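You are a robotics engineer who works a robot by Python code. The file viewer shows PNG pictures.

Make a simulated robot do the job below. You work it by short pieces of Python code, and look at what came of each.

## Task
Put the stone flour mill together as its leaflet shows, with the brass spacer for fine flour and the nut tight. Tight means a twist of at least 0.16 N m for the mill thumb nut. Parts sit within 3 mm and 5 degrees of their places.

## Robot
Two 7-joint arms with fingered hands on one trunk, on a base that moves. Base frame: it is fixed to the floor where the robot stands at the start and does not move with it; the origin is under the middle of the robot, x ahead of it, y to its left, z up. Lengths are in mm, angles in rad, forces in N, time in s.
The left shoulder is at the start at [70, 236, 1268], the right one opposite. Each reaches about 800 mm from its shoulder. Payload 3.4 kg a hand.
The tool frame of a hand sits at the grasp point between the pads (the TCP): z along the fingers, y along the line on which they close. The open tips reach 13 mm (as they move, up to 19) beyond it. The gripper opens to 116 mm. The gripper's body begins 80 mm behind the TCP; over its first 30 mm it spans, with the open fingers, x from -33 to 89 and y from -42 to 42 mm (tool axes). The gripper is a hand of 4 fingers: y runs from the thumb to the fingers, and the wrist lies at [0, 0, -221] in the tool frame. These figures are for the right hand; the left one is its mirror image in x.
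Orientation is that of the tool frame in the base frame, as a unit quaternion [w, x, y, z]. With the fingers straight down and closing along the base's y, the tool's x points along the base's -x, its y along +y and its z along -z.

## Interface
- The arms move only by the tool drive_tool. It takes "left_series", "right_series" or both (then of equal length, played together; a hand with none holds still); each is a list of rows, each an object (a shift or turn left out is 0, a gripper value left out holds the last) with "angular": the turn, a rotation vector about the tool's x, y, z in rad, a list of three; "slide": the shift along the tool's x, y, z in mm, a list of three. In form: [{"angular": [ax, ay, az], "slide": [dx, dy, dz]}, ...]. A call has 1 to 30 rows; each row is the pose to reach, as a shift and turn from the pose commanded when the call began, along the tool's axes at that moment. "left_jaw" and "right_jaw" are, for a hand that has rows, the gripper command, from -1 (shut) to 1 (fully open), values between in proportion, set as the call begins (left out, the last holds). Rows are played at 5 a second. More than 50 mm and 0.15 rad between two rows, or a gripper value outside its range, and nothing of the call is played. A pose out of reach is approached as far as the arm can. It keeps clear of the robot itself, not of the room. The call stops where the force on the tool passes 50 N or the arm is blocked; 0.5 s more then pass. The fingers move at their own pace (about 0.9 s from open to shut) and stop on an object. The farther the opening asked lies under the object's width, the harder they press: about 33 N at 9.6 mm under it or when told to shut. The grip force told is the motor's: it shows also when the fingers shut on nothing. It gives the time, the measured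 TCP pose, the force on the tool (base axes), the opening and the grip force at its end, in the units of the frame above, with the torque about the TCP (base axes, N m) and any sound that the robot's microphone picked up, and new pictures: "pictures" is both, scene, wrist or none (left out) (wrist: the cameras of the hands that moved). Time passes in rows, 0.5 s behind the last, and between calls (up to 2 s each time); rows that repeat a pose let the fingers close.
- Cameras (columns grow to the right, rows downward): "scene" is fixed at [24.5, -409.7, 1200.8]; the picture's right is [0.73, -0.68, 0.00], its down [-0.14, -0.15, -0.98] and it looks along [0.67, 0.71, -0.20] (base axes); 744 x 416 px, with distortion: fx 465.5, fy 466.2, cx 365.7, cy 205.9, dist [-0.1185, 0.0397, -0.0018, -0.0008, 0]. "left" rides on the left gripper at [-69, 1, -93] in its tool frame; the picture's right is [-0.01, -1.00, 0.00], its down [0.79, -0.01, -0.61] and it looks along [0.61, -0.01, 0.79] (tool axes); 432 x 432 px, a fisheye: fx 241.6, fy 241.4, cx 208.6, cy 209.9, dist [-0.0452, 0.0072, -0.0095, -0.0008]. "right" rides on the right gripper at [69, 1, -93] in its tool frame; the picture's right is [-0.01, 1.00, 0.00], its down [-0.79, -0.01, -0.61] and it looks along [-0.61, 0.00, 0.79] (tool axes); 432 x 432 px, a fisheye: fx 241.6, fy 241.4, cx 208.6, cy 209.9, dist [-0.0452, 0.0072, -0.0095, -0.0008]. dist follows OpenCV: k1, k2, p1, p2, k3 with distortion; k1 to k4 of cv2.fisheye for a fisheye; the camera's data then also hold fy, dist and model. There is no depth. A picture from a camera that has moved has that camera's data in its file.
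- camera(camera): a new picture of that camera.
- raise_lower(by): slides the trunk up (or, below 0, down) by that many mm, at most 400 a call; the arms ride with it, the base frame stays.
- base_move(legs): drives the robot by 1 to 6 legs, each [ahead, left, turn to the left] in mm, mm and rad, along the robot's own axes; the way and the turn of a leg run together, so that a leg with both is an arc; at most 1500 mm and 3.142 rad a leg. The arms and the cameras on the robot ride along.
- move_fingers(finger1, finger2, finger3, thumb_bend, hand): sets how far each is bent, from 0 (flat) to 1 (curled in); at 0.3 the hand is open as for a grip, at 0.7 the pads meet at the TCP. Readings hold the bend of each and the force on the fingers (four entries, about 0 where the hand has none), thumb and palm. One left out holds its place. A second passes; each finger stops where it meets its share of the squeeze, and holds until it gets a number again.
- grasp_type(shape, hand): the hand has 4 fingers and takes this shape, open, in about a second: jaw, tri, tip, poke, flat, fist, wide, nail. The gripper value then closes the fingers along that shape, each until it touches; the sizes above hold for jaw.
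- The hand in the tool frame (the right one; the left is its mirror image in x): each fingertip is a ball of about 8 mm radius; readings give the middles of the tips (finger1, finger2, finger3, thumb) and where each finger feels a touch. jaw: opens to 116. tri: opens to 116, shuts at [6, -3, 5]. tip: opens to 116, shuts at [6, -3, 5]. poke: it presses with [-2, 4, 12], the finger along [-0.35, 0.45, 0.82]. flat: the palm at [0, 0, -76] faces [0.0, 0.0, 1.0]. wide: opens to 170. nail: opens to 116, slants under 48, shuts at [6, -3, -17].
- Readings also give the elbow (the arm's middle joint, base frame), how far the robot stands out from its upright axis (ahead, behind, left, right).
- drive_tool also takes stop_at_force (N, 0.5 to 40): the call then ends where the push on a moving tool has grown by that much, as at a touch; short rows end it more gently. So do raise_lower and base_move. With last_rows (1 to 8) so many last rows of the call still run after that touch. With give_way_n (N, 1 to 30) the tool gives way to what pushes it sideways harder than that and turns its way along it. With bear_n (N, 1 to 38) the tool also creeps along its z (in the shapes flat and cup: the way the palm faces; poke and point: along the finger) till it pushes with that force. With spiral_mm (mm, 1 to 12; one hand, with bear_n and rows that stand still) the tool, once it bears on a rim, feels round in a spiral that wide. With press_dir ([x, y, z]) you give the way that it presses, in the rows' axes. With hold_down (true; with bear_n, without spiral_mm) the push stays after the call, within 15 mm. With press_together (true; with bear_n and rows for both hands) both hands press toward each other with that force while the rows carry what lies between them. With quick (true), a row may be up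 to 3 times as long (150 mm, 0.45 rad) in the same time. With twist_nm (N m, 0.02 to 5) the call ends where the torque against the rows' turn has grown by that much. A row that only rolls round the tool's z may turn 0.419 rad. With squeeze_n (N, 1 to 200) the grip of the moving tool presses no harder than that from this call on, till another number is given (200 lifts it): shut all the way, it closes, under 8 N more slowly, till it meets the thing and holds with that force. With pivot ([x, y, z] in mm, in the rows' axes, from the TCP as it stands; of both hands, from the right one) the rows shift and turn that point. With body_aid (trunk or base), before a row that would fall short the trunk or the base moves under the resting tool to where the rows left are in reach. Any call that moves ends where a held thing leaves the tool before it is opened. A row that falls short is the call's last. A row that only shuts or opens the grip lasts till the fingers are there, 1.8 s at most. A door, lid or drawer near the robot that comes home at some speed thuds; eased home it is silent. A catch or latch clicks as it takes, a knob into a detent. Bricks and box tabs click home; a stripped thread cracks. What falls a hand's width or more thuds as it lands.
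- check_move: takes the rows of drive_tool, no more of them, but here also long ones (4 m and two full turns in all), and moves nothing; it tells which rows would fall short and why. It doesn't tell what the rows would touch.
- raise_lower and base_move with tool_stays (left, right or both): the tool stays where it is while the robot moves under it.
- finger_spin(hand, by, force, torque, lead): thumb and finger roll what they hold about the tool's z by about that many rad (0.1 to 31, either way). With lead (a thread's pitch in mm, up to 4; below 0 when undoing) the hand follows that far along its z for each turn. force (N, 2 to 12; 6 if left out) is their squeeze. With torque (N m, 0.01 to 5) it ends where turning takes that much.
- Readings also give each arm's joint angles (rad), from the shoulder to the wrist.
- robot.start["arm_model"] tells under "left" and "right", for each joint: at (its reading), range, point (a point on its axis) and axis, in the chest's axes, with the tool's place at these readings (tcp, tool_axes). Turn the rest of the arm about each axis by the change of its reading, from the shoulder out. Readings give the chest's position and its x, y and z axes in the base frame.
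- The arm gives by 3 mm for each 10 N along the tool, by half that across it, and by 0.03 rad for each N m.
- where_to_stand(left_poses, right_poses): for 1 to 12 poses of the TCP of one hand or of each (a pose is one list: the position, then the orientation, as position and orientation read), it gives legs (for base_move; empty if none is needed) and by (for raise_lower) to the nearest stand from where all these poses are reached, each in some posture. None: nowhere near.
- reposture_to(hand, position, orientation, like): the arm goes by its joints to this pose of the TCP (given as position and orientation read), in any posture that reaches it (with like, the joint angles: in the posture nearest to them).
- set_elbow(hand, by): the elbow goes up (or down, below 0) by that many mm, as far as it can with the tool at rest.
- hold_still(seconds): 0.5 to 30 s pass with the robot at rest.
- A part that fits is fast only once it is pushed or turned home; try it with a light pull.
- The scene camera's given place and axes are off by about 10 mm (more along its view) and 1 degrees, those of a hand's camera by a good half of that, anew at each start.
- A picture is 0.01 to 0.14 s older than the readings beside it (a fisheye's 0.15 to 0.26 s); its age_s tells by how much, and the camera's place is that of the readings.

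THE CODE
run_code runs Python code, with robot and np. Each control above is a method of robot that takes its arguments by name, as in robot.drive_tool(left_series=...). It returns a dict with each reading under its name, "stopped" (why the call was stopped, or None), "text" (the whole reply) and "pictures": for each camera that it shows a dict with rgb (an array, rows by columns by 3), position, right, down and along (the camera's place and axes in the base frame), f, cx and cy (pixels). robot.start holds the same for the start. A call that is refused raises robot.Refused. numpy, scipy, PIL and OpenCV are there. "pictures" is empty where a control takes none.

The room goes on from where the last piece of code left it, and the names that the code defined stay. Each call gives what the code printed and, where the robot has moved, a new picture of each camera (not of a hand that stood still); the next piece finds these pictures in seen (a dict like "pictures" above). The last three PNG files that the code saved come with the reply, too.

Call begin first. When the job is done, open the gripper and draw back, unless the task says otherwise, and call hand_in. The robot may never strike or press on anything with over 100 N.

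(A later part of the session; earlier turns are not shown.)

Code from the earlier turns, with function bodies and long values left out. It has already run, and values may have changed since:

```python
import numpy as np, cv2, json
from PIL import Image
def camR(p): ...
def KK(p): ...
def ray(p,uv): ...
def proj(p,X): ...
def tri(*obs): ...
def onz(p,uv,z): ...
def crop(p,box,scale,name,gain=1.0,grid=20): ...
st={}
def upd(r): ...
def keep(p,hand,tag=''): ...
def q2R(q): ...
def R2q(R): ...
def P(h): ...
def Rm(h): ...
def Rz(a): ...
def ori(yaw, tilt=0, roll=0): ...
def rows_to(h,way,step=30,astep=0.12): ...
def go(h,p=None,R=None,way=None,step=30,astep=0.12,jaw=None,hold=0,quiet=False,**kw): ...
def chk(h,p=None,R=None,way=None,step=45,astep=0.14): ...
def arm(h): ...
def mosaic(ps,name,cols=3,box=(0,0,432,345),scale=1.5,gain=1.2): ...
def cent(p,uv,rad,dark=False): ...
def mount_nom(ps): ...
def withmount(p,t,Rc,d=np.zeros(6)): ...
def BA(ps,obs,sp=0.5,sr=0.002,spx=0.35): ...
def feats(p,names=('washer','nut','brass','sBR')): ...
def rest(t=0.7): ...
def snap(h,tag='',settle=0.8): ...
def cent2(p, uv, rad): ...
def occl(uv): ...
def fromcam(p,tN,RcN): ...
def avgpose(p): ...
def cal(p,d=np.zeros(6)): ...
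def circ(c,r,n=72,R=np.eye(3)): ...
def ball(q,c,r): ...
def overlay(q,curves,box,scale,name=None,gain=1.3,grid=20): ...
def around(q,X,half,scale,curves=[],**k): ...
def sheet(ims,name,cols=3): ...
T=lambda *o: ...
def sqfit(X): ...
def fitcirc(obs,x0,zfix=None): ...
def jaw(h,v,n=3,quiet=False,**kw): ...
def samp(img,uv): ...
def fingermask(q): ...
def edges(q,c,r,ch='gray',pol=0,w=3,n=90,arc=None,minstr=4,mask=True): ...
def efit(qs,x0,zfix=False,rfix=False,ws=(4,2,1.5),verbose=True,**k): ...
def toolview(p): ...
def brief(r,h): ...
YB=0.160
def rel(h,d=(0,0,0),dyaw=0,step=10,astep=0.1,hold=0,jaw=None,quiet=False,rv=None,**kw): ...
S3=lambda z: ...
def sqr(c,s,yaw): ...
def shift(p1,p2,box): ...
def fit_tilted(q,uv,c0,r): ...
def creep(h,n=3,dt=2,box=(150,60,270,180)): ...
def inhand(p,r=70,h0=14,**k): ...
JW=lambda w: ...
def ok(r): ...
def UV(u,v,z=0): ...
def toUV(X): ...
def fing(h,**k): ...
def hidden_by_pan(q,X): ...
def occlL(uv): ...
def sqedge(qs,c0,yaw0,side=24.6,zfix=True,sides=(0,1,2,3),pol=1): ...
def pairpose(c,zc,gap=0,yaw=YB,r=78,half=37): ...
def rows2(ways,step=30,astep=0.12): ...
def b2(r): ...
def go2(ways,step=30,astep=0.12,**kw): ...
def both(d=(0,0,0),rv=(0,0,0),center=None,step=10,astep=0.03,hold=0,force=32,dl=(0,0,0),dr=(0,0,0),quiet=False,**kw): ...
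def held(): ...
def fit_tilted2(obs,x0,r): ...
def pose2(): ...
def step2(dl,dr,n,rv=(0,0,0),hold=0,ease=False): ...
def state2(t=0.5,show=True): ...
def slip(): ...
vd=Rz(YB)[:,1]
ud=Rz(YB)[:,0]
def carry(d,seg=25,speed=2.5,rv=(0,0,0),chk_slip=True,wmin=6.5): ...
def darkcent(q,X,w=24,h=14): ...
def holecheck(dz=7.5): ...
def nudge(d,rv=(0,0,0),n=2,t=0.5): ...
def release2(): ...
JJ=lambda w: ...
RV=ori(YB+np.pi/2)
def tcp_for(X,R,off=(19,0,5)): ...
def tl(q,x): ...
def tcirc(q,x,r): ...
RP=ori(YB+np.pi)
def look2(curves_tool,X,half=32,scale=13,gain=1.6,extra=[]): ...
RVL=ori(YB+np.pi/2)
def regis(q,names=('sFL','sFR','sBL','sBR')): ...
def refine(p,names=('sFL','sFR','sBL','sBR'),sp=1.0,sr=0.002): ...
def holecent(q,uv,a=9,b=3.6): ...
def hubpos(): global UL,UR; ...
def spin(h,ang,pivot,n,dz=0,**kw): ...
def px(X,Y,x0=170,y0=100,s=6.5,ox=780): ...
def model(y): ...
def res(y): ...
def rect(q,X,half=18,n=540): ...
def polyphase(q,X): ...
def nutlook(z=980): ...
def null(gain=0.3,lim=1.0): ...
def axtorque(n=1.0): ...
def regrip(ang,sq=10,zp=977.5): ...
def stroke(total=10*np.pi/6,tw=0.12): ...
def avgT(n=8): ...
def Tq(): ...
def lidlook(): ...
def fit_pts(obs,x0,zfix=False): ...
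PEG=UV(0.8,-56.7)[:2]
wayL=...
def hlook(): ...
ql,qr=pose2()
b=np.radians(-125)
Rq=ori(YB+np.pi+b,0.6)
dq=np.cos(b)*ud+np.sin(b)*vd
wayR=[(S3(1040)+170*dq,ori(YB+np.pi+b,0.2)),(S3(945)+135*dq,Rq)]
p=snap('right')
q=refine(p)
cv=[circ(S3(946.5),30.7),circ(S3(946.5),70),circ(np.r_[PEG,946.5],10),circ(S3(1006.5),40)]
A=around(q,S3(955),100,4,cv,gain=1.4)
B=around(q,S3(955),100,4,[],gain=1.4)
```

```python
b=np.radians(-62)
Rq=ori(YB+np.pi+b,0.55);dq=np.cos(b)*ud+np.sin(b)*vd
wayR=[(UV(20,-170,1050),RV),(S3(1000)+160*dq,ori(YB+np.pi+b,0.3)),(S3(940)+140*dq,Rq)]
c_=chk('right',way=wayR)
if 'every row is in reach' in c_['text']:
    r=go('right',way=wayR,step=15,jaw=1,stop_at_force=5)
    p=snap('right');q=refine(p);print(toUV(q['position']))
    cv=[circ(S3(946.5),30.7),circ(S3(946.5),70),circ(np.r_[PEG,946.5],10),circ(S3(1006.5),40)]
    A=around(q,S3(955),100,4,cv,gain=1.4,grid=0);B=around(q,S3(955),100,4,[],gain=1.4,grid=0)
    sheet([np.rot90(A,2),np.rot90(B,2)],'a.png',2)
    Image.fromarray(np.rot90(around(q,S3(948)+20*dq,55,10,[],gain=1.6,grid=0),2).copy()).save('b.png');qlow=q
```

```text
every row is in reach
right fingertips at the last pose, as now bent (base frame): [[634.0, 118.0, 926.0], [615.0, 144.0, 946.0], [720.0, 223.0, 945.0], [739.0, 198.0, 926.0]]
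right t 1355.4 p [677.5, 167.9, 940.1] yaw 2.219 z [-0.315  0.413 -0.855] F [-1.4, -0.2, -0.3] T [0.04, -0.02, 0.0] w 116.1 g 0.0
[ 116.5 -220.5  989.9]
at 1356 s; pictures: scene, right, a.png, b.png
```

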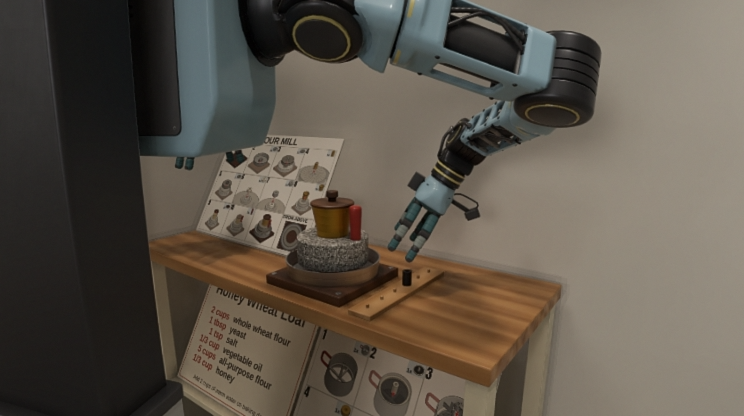

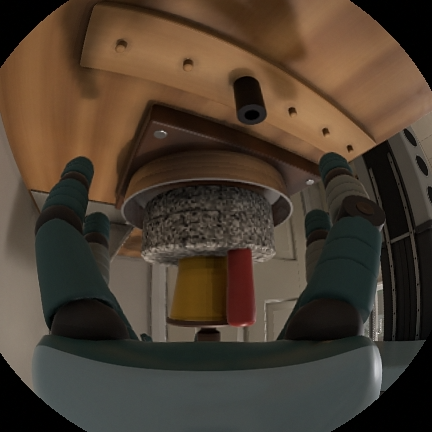

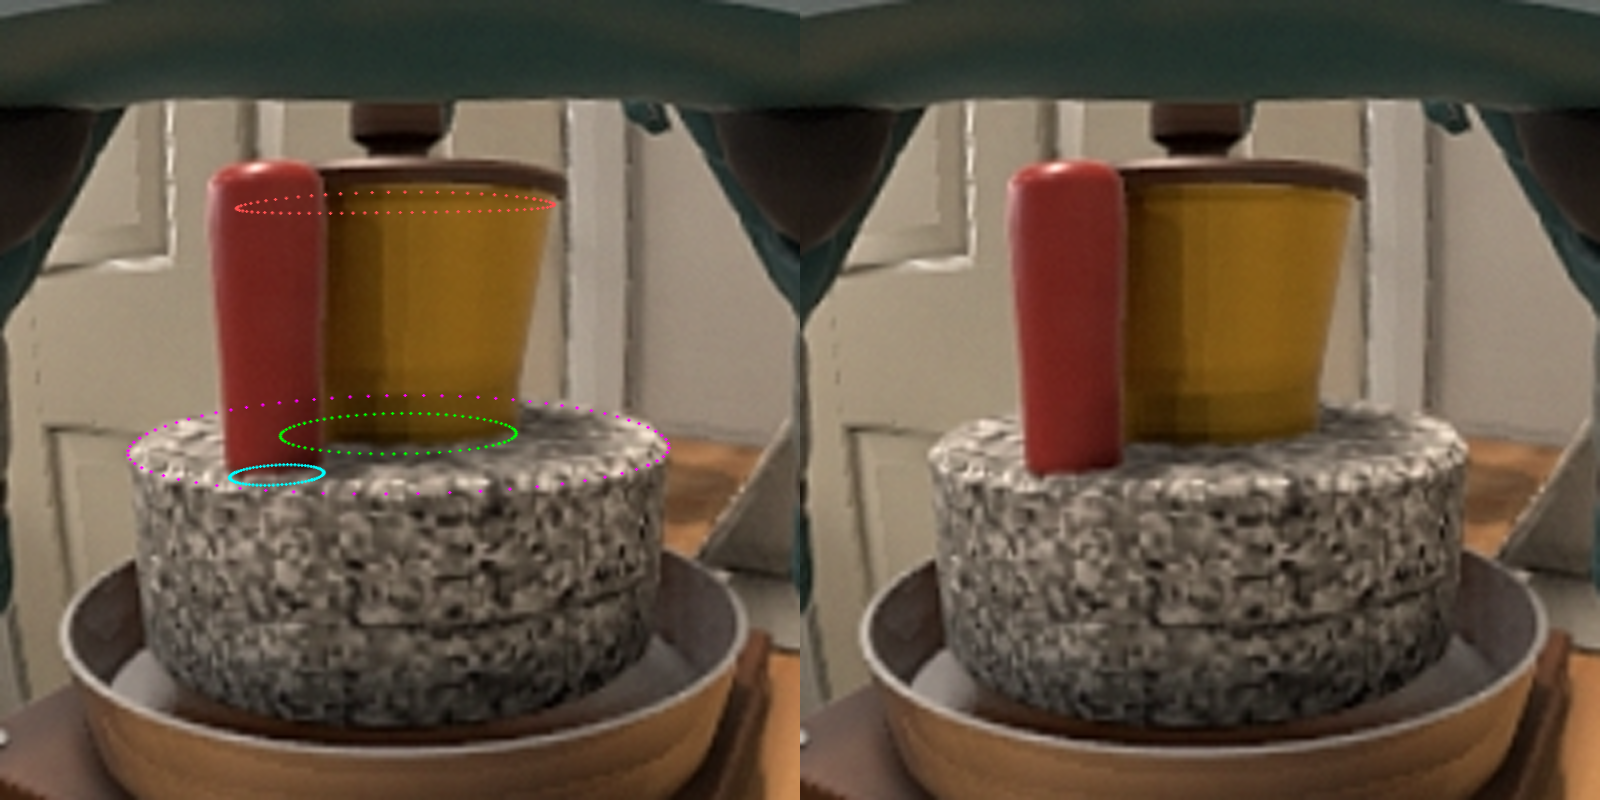

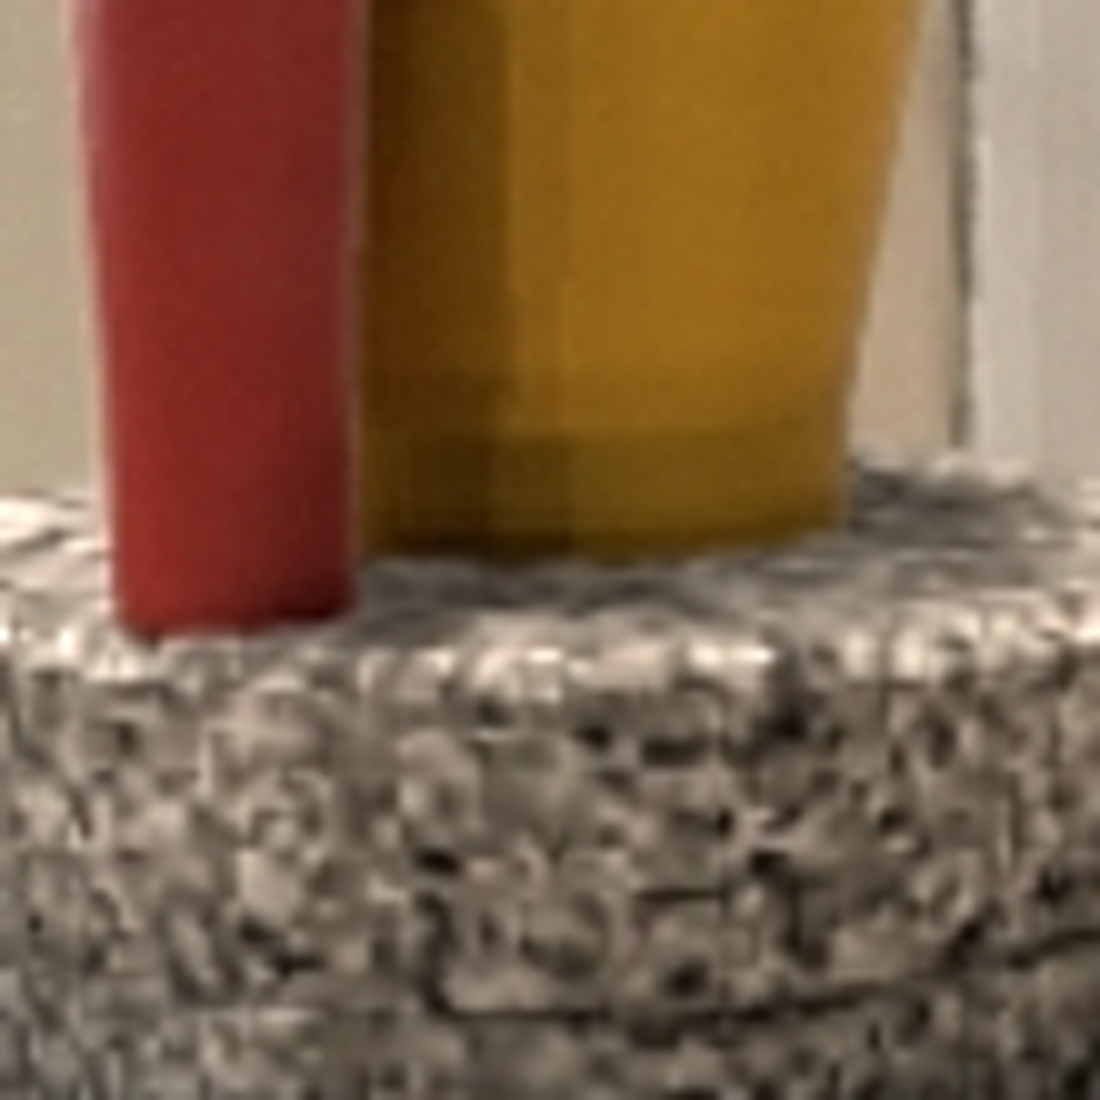

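```python
r=go('right',way=[wayR[1],(UV(20,-150,1075),ori(YB+np.pi-0.9))],step=15,jaw=-0.95)
RK=ori(YB+np.pi-0.6)
KN=UV(0.6,0.4)[:2]
r=go('right',way=[(tcp_for(np.r_[KN,1070],RK),RK),(tcp_for(np.r_[KN,1049],RK),RK)],step=10,stop_at_force=4)
p=snap('right');q=refine(p)
r=rel('right',[0,0,-16],step=1.0,stop_at_force=2.5)
print('tip z',tl({'tcp':P('right'),'R':Rm('right')},(19,0,5)))
zs=[]
for i in range(7):
    r=rel('right',[0,0,-0.8],step=0.4,hold=3);zs.append((P('right')[2],st['right_mean force'][2]))
    if st['right_mean force'][2]>10: break
print(zs)
p2=snap('right',settle=0.5)
r=rel('right',[0,0,40],step=5)
sheet([crop(x,(140,90,280,230),5.5,None,1.5) for x in (p,p2)],'a.png',2)
```

```text
right t 1359.1 p [639.3, 136.6, 1075.1] yaw 2.401 z [-0.001  0.003 -1.   ] F [0.0, -0.6, -0.5] T [0.0, -0.01, 0.0] w 45.1 g 0.0
right t 1367.2 p [575.4, 289.1, 1054.2] yaw 2.702 z [-0.001 -0.004 -1.   ] F [-0.1, 0.1, 0.1] T [0.0, 0.0, -0.01] w 1.3 g 0.1
right t 1370.4 p [575.0, 290.5, 1047.8] yaw 2.702 z [ 0.001 -0.004 -1.   ] F [0.1, 0.6, 0.3] T [0.03, 0.01, 0.02] w 2.3 g 0.1
   >> stopped in row 9 (right hand): the force on the tool changed by as much as was asked; the commanded pose now lies on the row's line, as far along as the tool got
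tip z [ 592.19963904  282.39404313 1042.85370036]
right t 1372.5 p [576.7, 288.7, 1047.3] yaw 2.700 z [ 0.003 -0.003 -1.   ] F [0.0, 0.16, 1.47] T [-0.03, -0.04, 0.02] w 3.0 g 0.1
right t 1373.6 p [576.3, 289.0, 1047.6] yaw 2.700 z [ 0.004 -0.001 -1.   ] F [-0.47, 0.63, 3.22] T [0.04, -0.05, 0.04] w 2.2 g 0.0
right t 1375.2 p [577.6, 288.6, 1046.2] yaw 2.698 z [ 0.005 -0.005 -1.   ] F [0.07, 0.12, 4.9] T [0.01, -0.1, 0.01] w 2.6 g 0.2
right t 1376.4 p [577.4, 288.7, 1045.9] yaw 2.698 z [ 0.005 -0.005 -1.   ] F [0.7, -0.1, 6.27] T [-0.08, -0.09, 0.03] w 3.4 g 0.1
right t 1377.6 p [576.3, 289.8, 1045.9] yaw 2.702 z [ 0.006 -0.001 -1.   ] F [1.28, 1.37, 9.08] T [-0.11, -0.16, 0.07] w 2.6 g 0.1
right t 1379.2 p [576.0, 289.5, 1046.0] yaw 2.700 z [ 0.008 -0.002 -1.   ] F [0.03, -0.5, 11.04] T [-0.13, -0.19, -0.01] w 1.8 g 0.0
[(np.float64(1047.3), 1.47), (np.float64(1047.6), 3.22), (np.float64(1046.2), 4.9), (np.float64(1045.9), 6.27), (np.float64(1045.9), 9.08), (np.float64(1046.0), 11.04)]
right t 1381.8 p [576.4, 289.4, 1081.2] yaw 2.696 z [-0.002 -0.002 -1.   ] F [0.3, 0.9, 0.6] T [0.04, 0.01, -0.01] w 2.3 g 0.0
at 1382 s; pictures: scene, right, a.png
```

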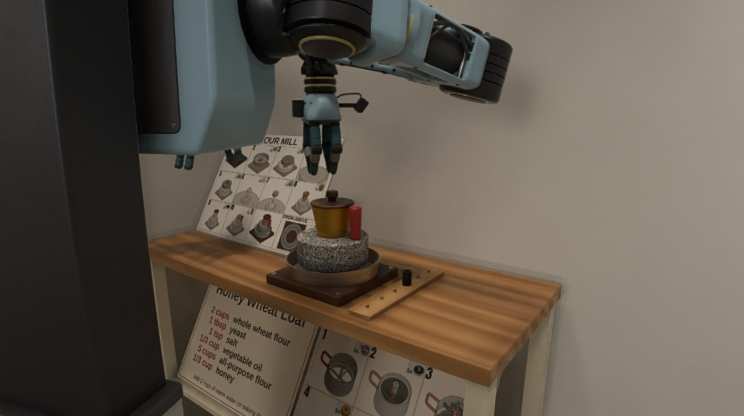

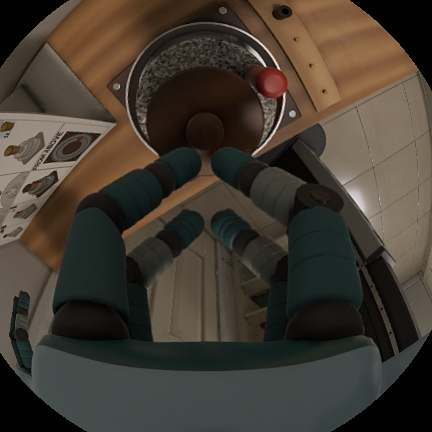

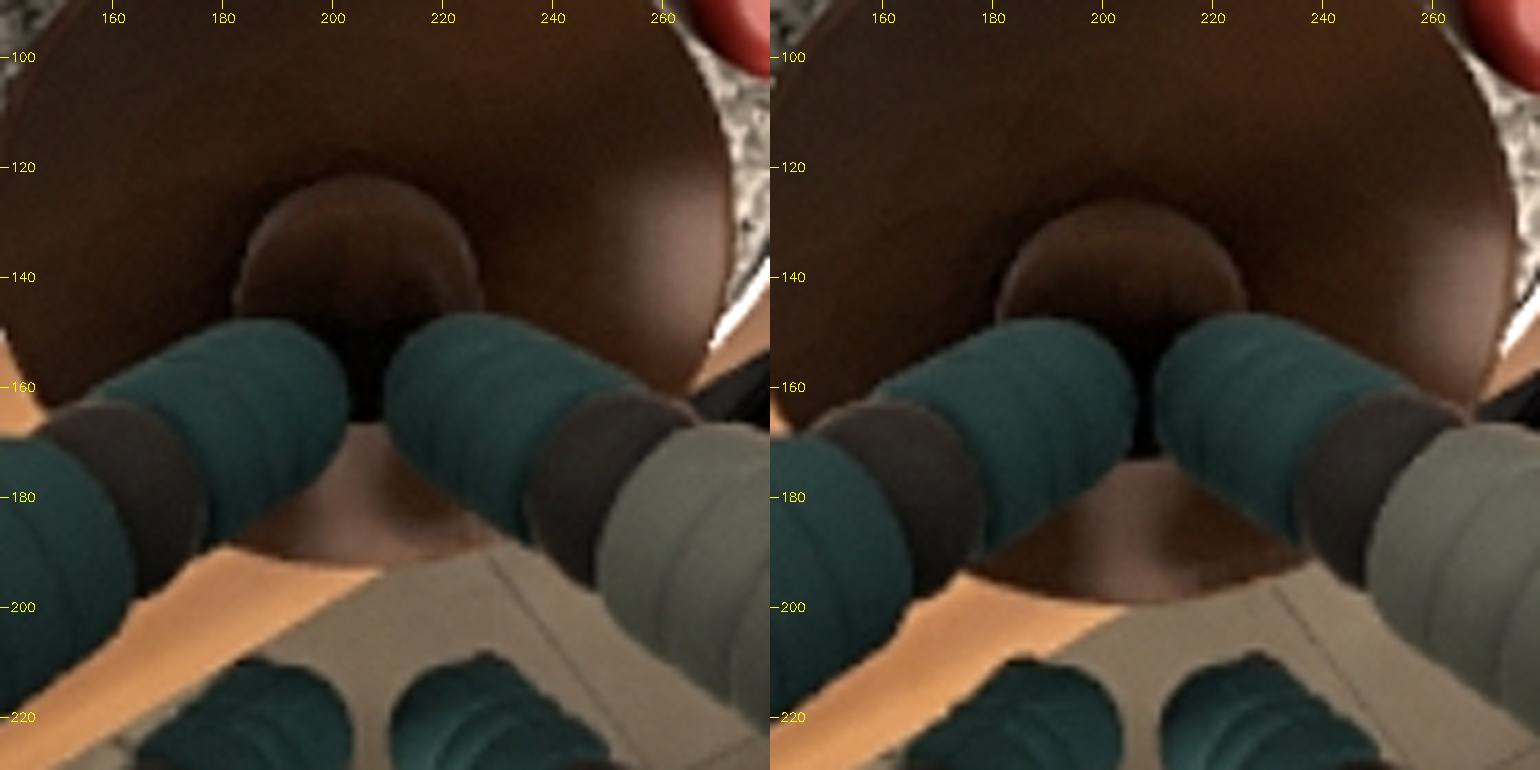

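```python
r=go('right',UV(-30,-40,1110),RP,step=15,jaw=1)
p=snap('right');q=refine(p)
lz=efit([q],list(S3(1011))+[43],zfix=True,ch='red',ws=(3,2,1.2));print('lid',toUV(lz[:3]))
pn=efit([q],list(S3(903))+[94],zfix=True,ch='blue',ws=(3,2,1.2));print('pan',toUV(pn[:3]))
cv=[circ(S3(1011),43),circ(S3(946),70),circ(S3(903),94),circ(np.r_[PEG,1008],11.5),circ(UV(45,-145,890),9)]
Image.fromarray(np.rot90(around(q,UV(0,-30,940),110,4,cv,gain=1.4,grid=0),0).copy()).save('a.png')
r=go('right',way=[(UV(-20,-180,1100),ori(YB+np.pi-0.8)),(UV(-10,-300,1080),RV)],step=20)
rest(2)
s=robot.camera(camera='scene')['pictures']['scene']
Image.fromarray(crop(s,(180,120,480,330),4.5,None,1.3,grid=0)).save('b.png')
print(st['left_grip_width'],st['right_grip_width'],st['left_finger forces'],st['right_finger forces'],toUV(P('left')),toUV(P('right')))
```

```text
right t 1383.6 p [572.3, 235.6, 1111.2] yaw -2.977 z [ 0.004 -0.004 -1.   ] F [-0.7, -0.8, 0.6] T [0.0, -0.01, 0.0] w 115.9 g 0.0
[ 594.42  281.04 1011.     43.13] mad 0.24 [89]
lid [   0.8    0.1 1011. ]
[593.93 281.4  903.    93.79] mad 0.21 [89]
pan [  0.3   0.6 903. ]
right t 1387.8 p [629.9, -16.1, 1078.4] yaw 1.736 z [ 0.005  0.006 -1.   ] F [-0.3, -0.9, 0.0] T [-0.01, 0.0, 0.02] w 115.9 g 0.1
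115.6 115.9 [0.0, 0.0, 0.0, 0.0, 0.0, 0.0] [0.0, 0.0, 0.1, 0.0, 0.0, 0.1] [ -68.   288.7 1081.3] [ -11.7 -299.  1078.8]
at 1390 s; pictures: scene, right, a.png, b.png
```

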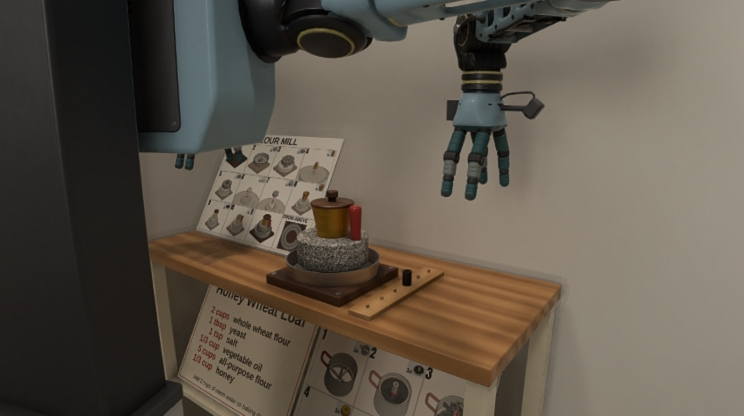

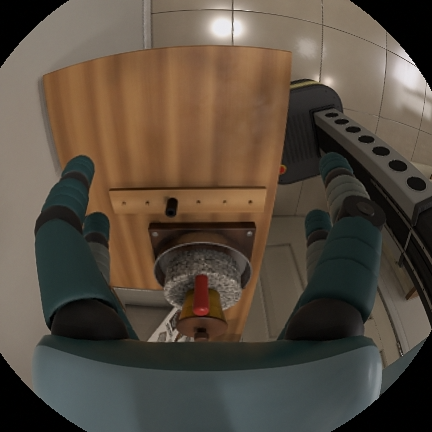

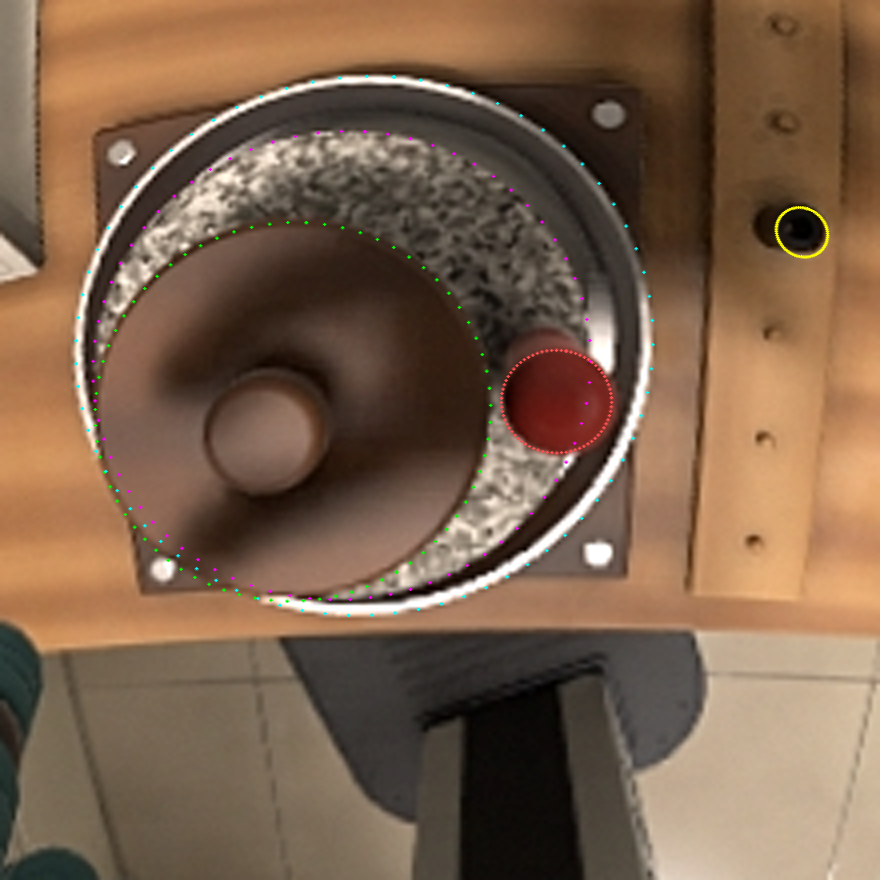

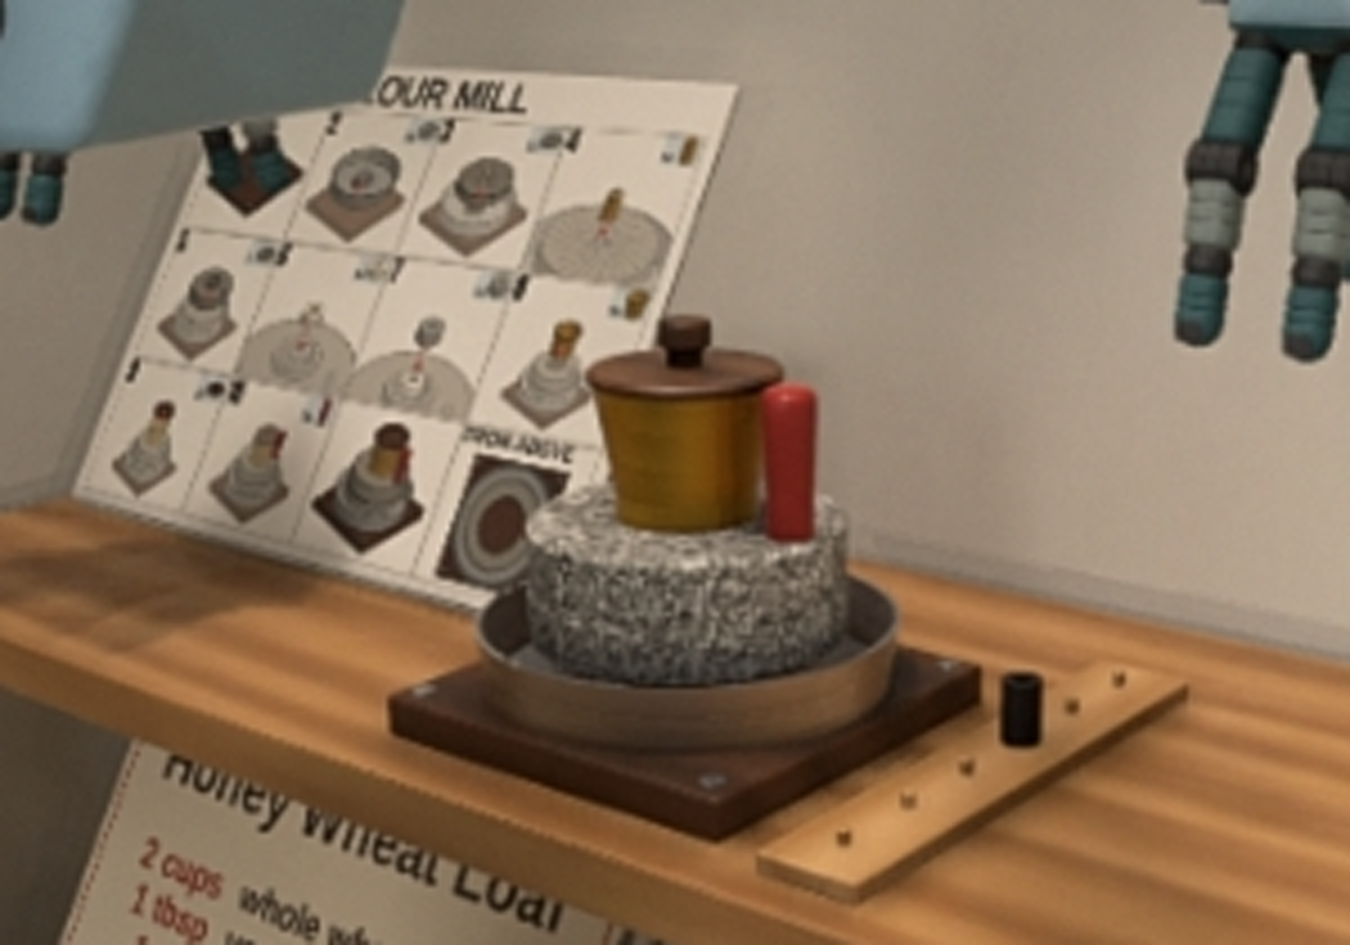

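```python
s0=robot.start['pictures']['scene']
A=crop(s0,(130,130,570,350),3.2,None,1.3,grid=0);B=crop(s,(130,130,570,350),3.2,None,1.3,grid=0)
sheet([A,B],'a.png',1)
sheet([crop(x,(335,230,455,325),6.5,None,1.4,grid=0) for x in (s0,s)],'b.png',2)
```

```text
at 1390 s; pictures: a.png, b.png
```

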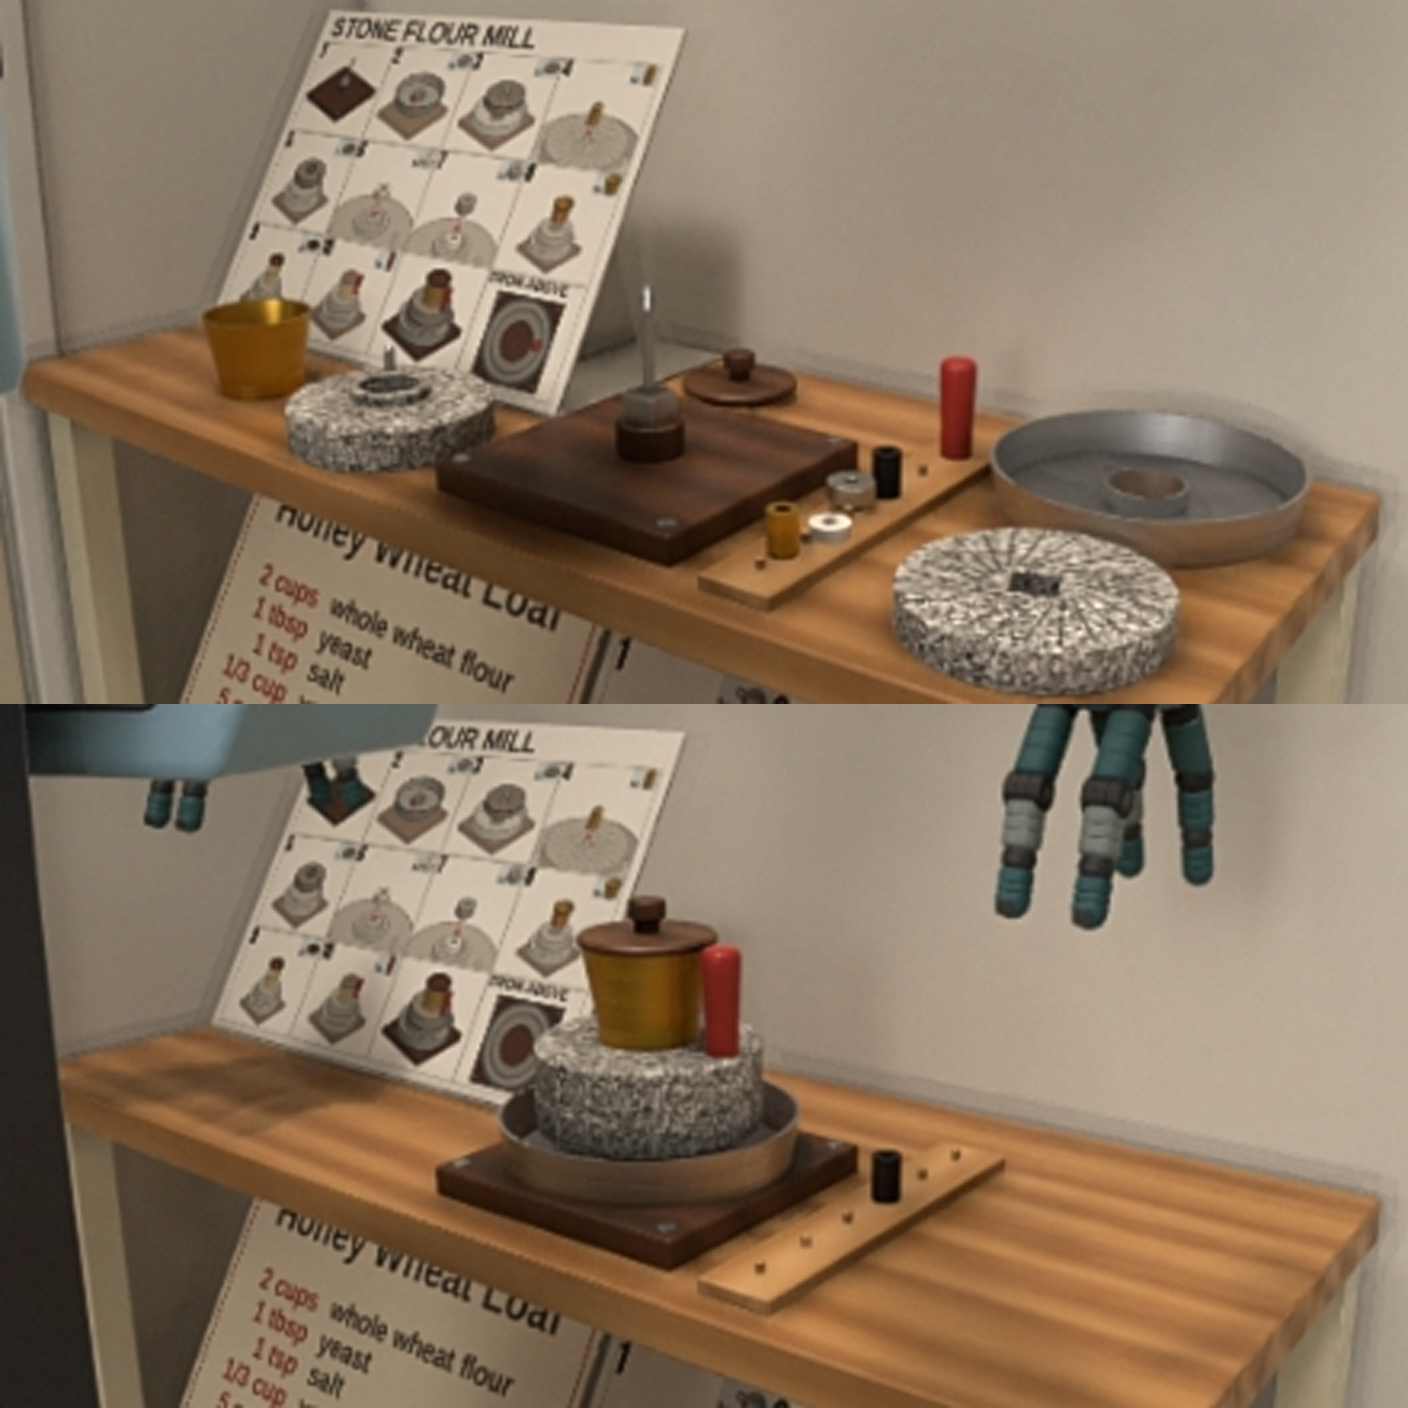

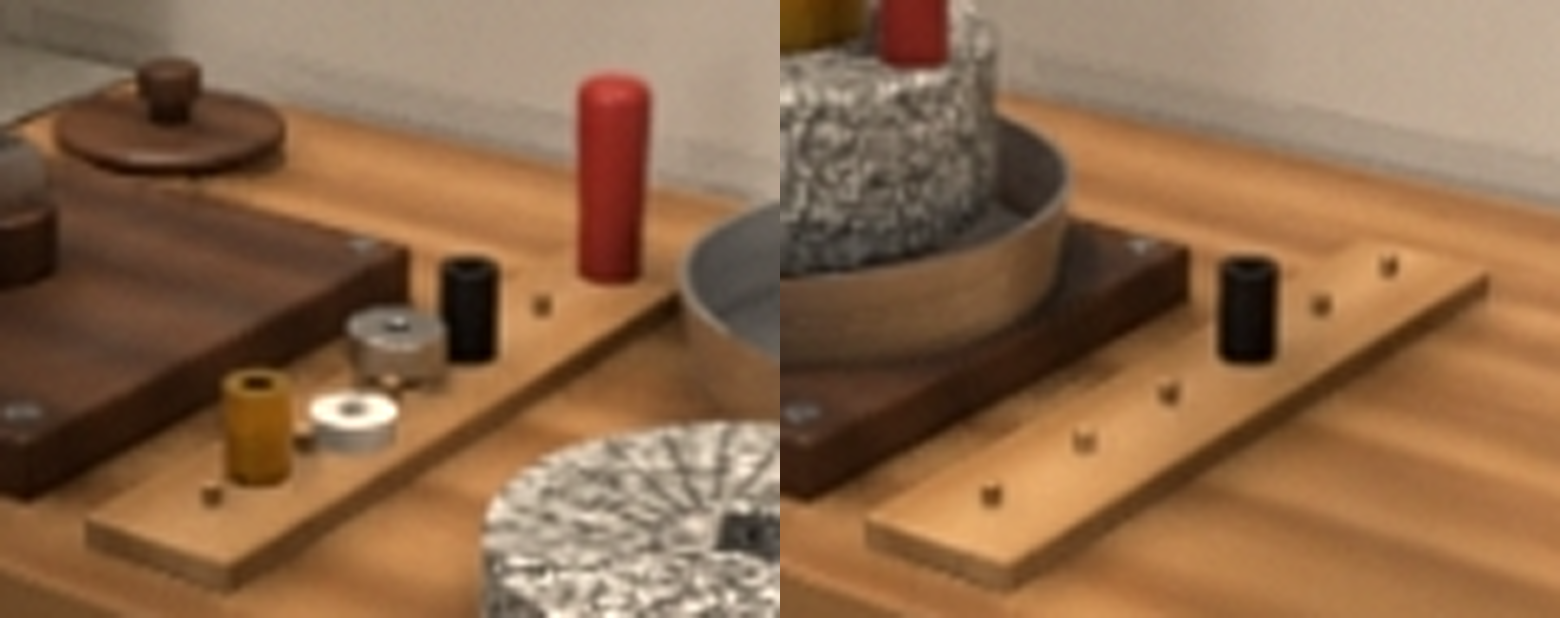

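Request:
hand_in()

```text
Handed in.
```

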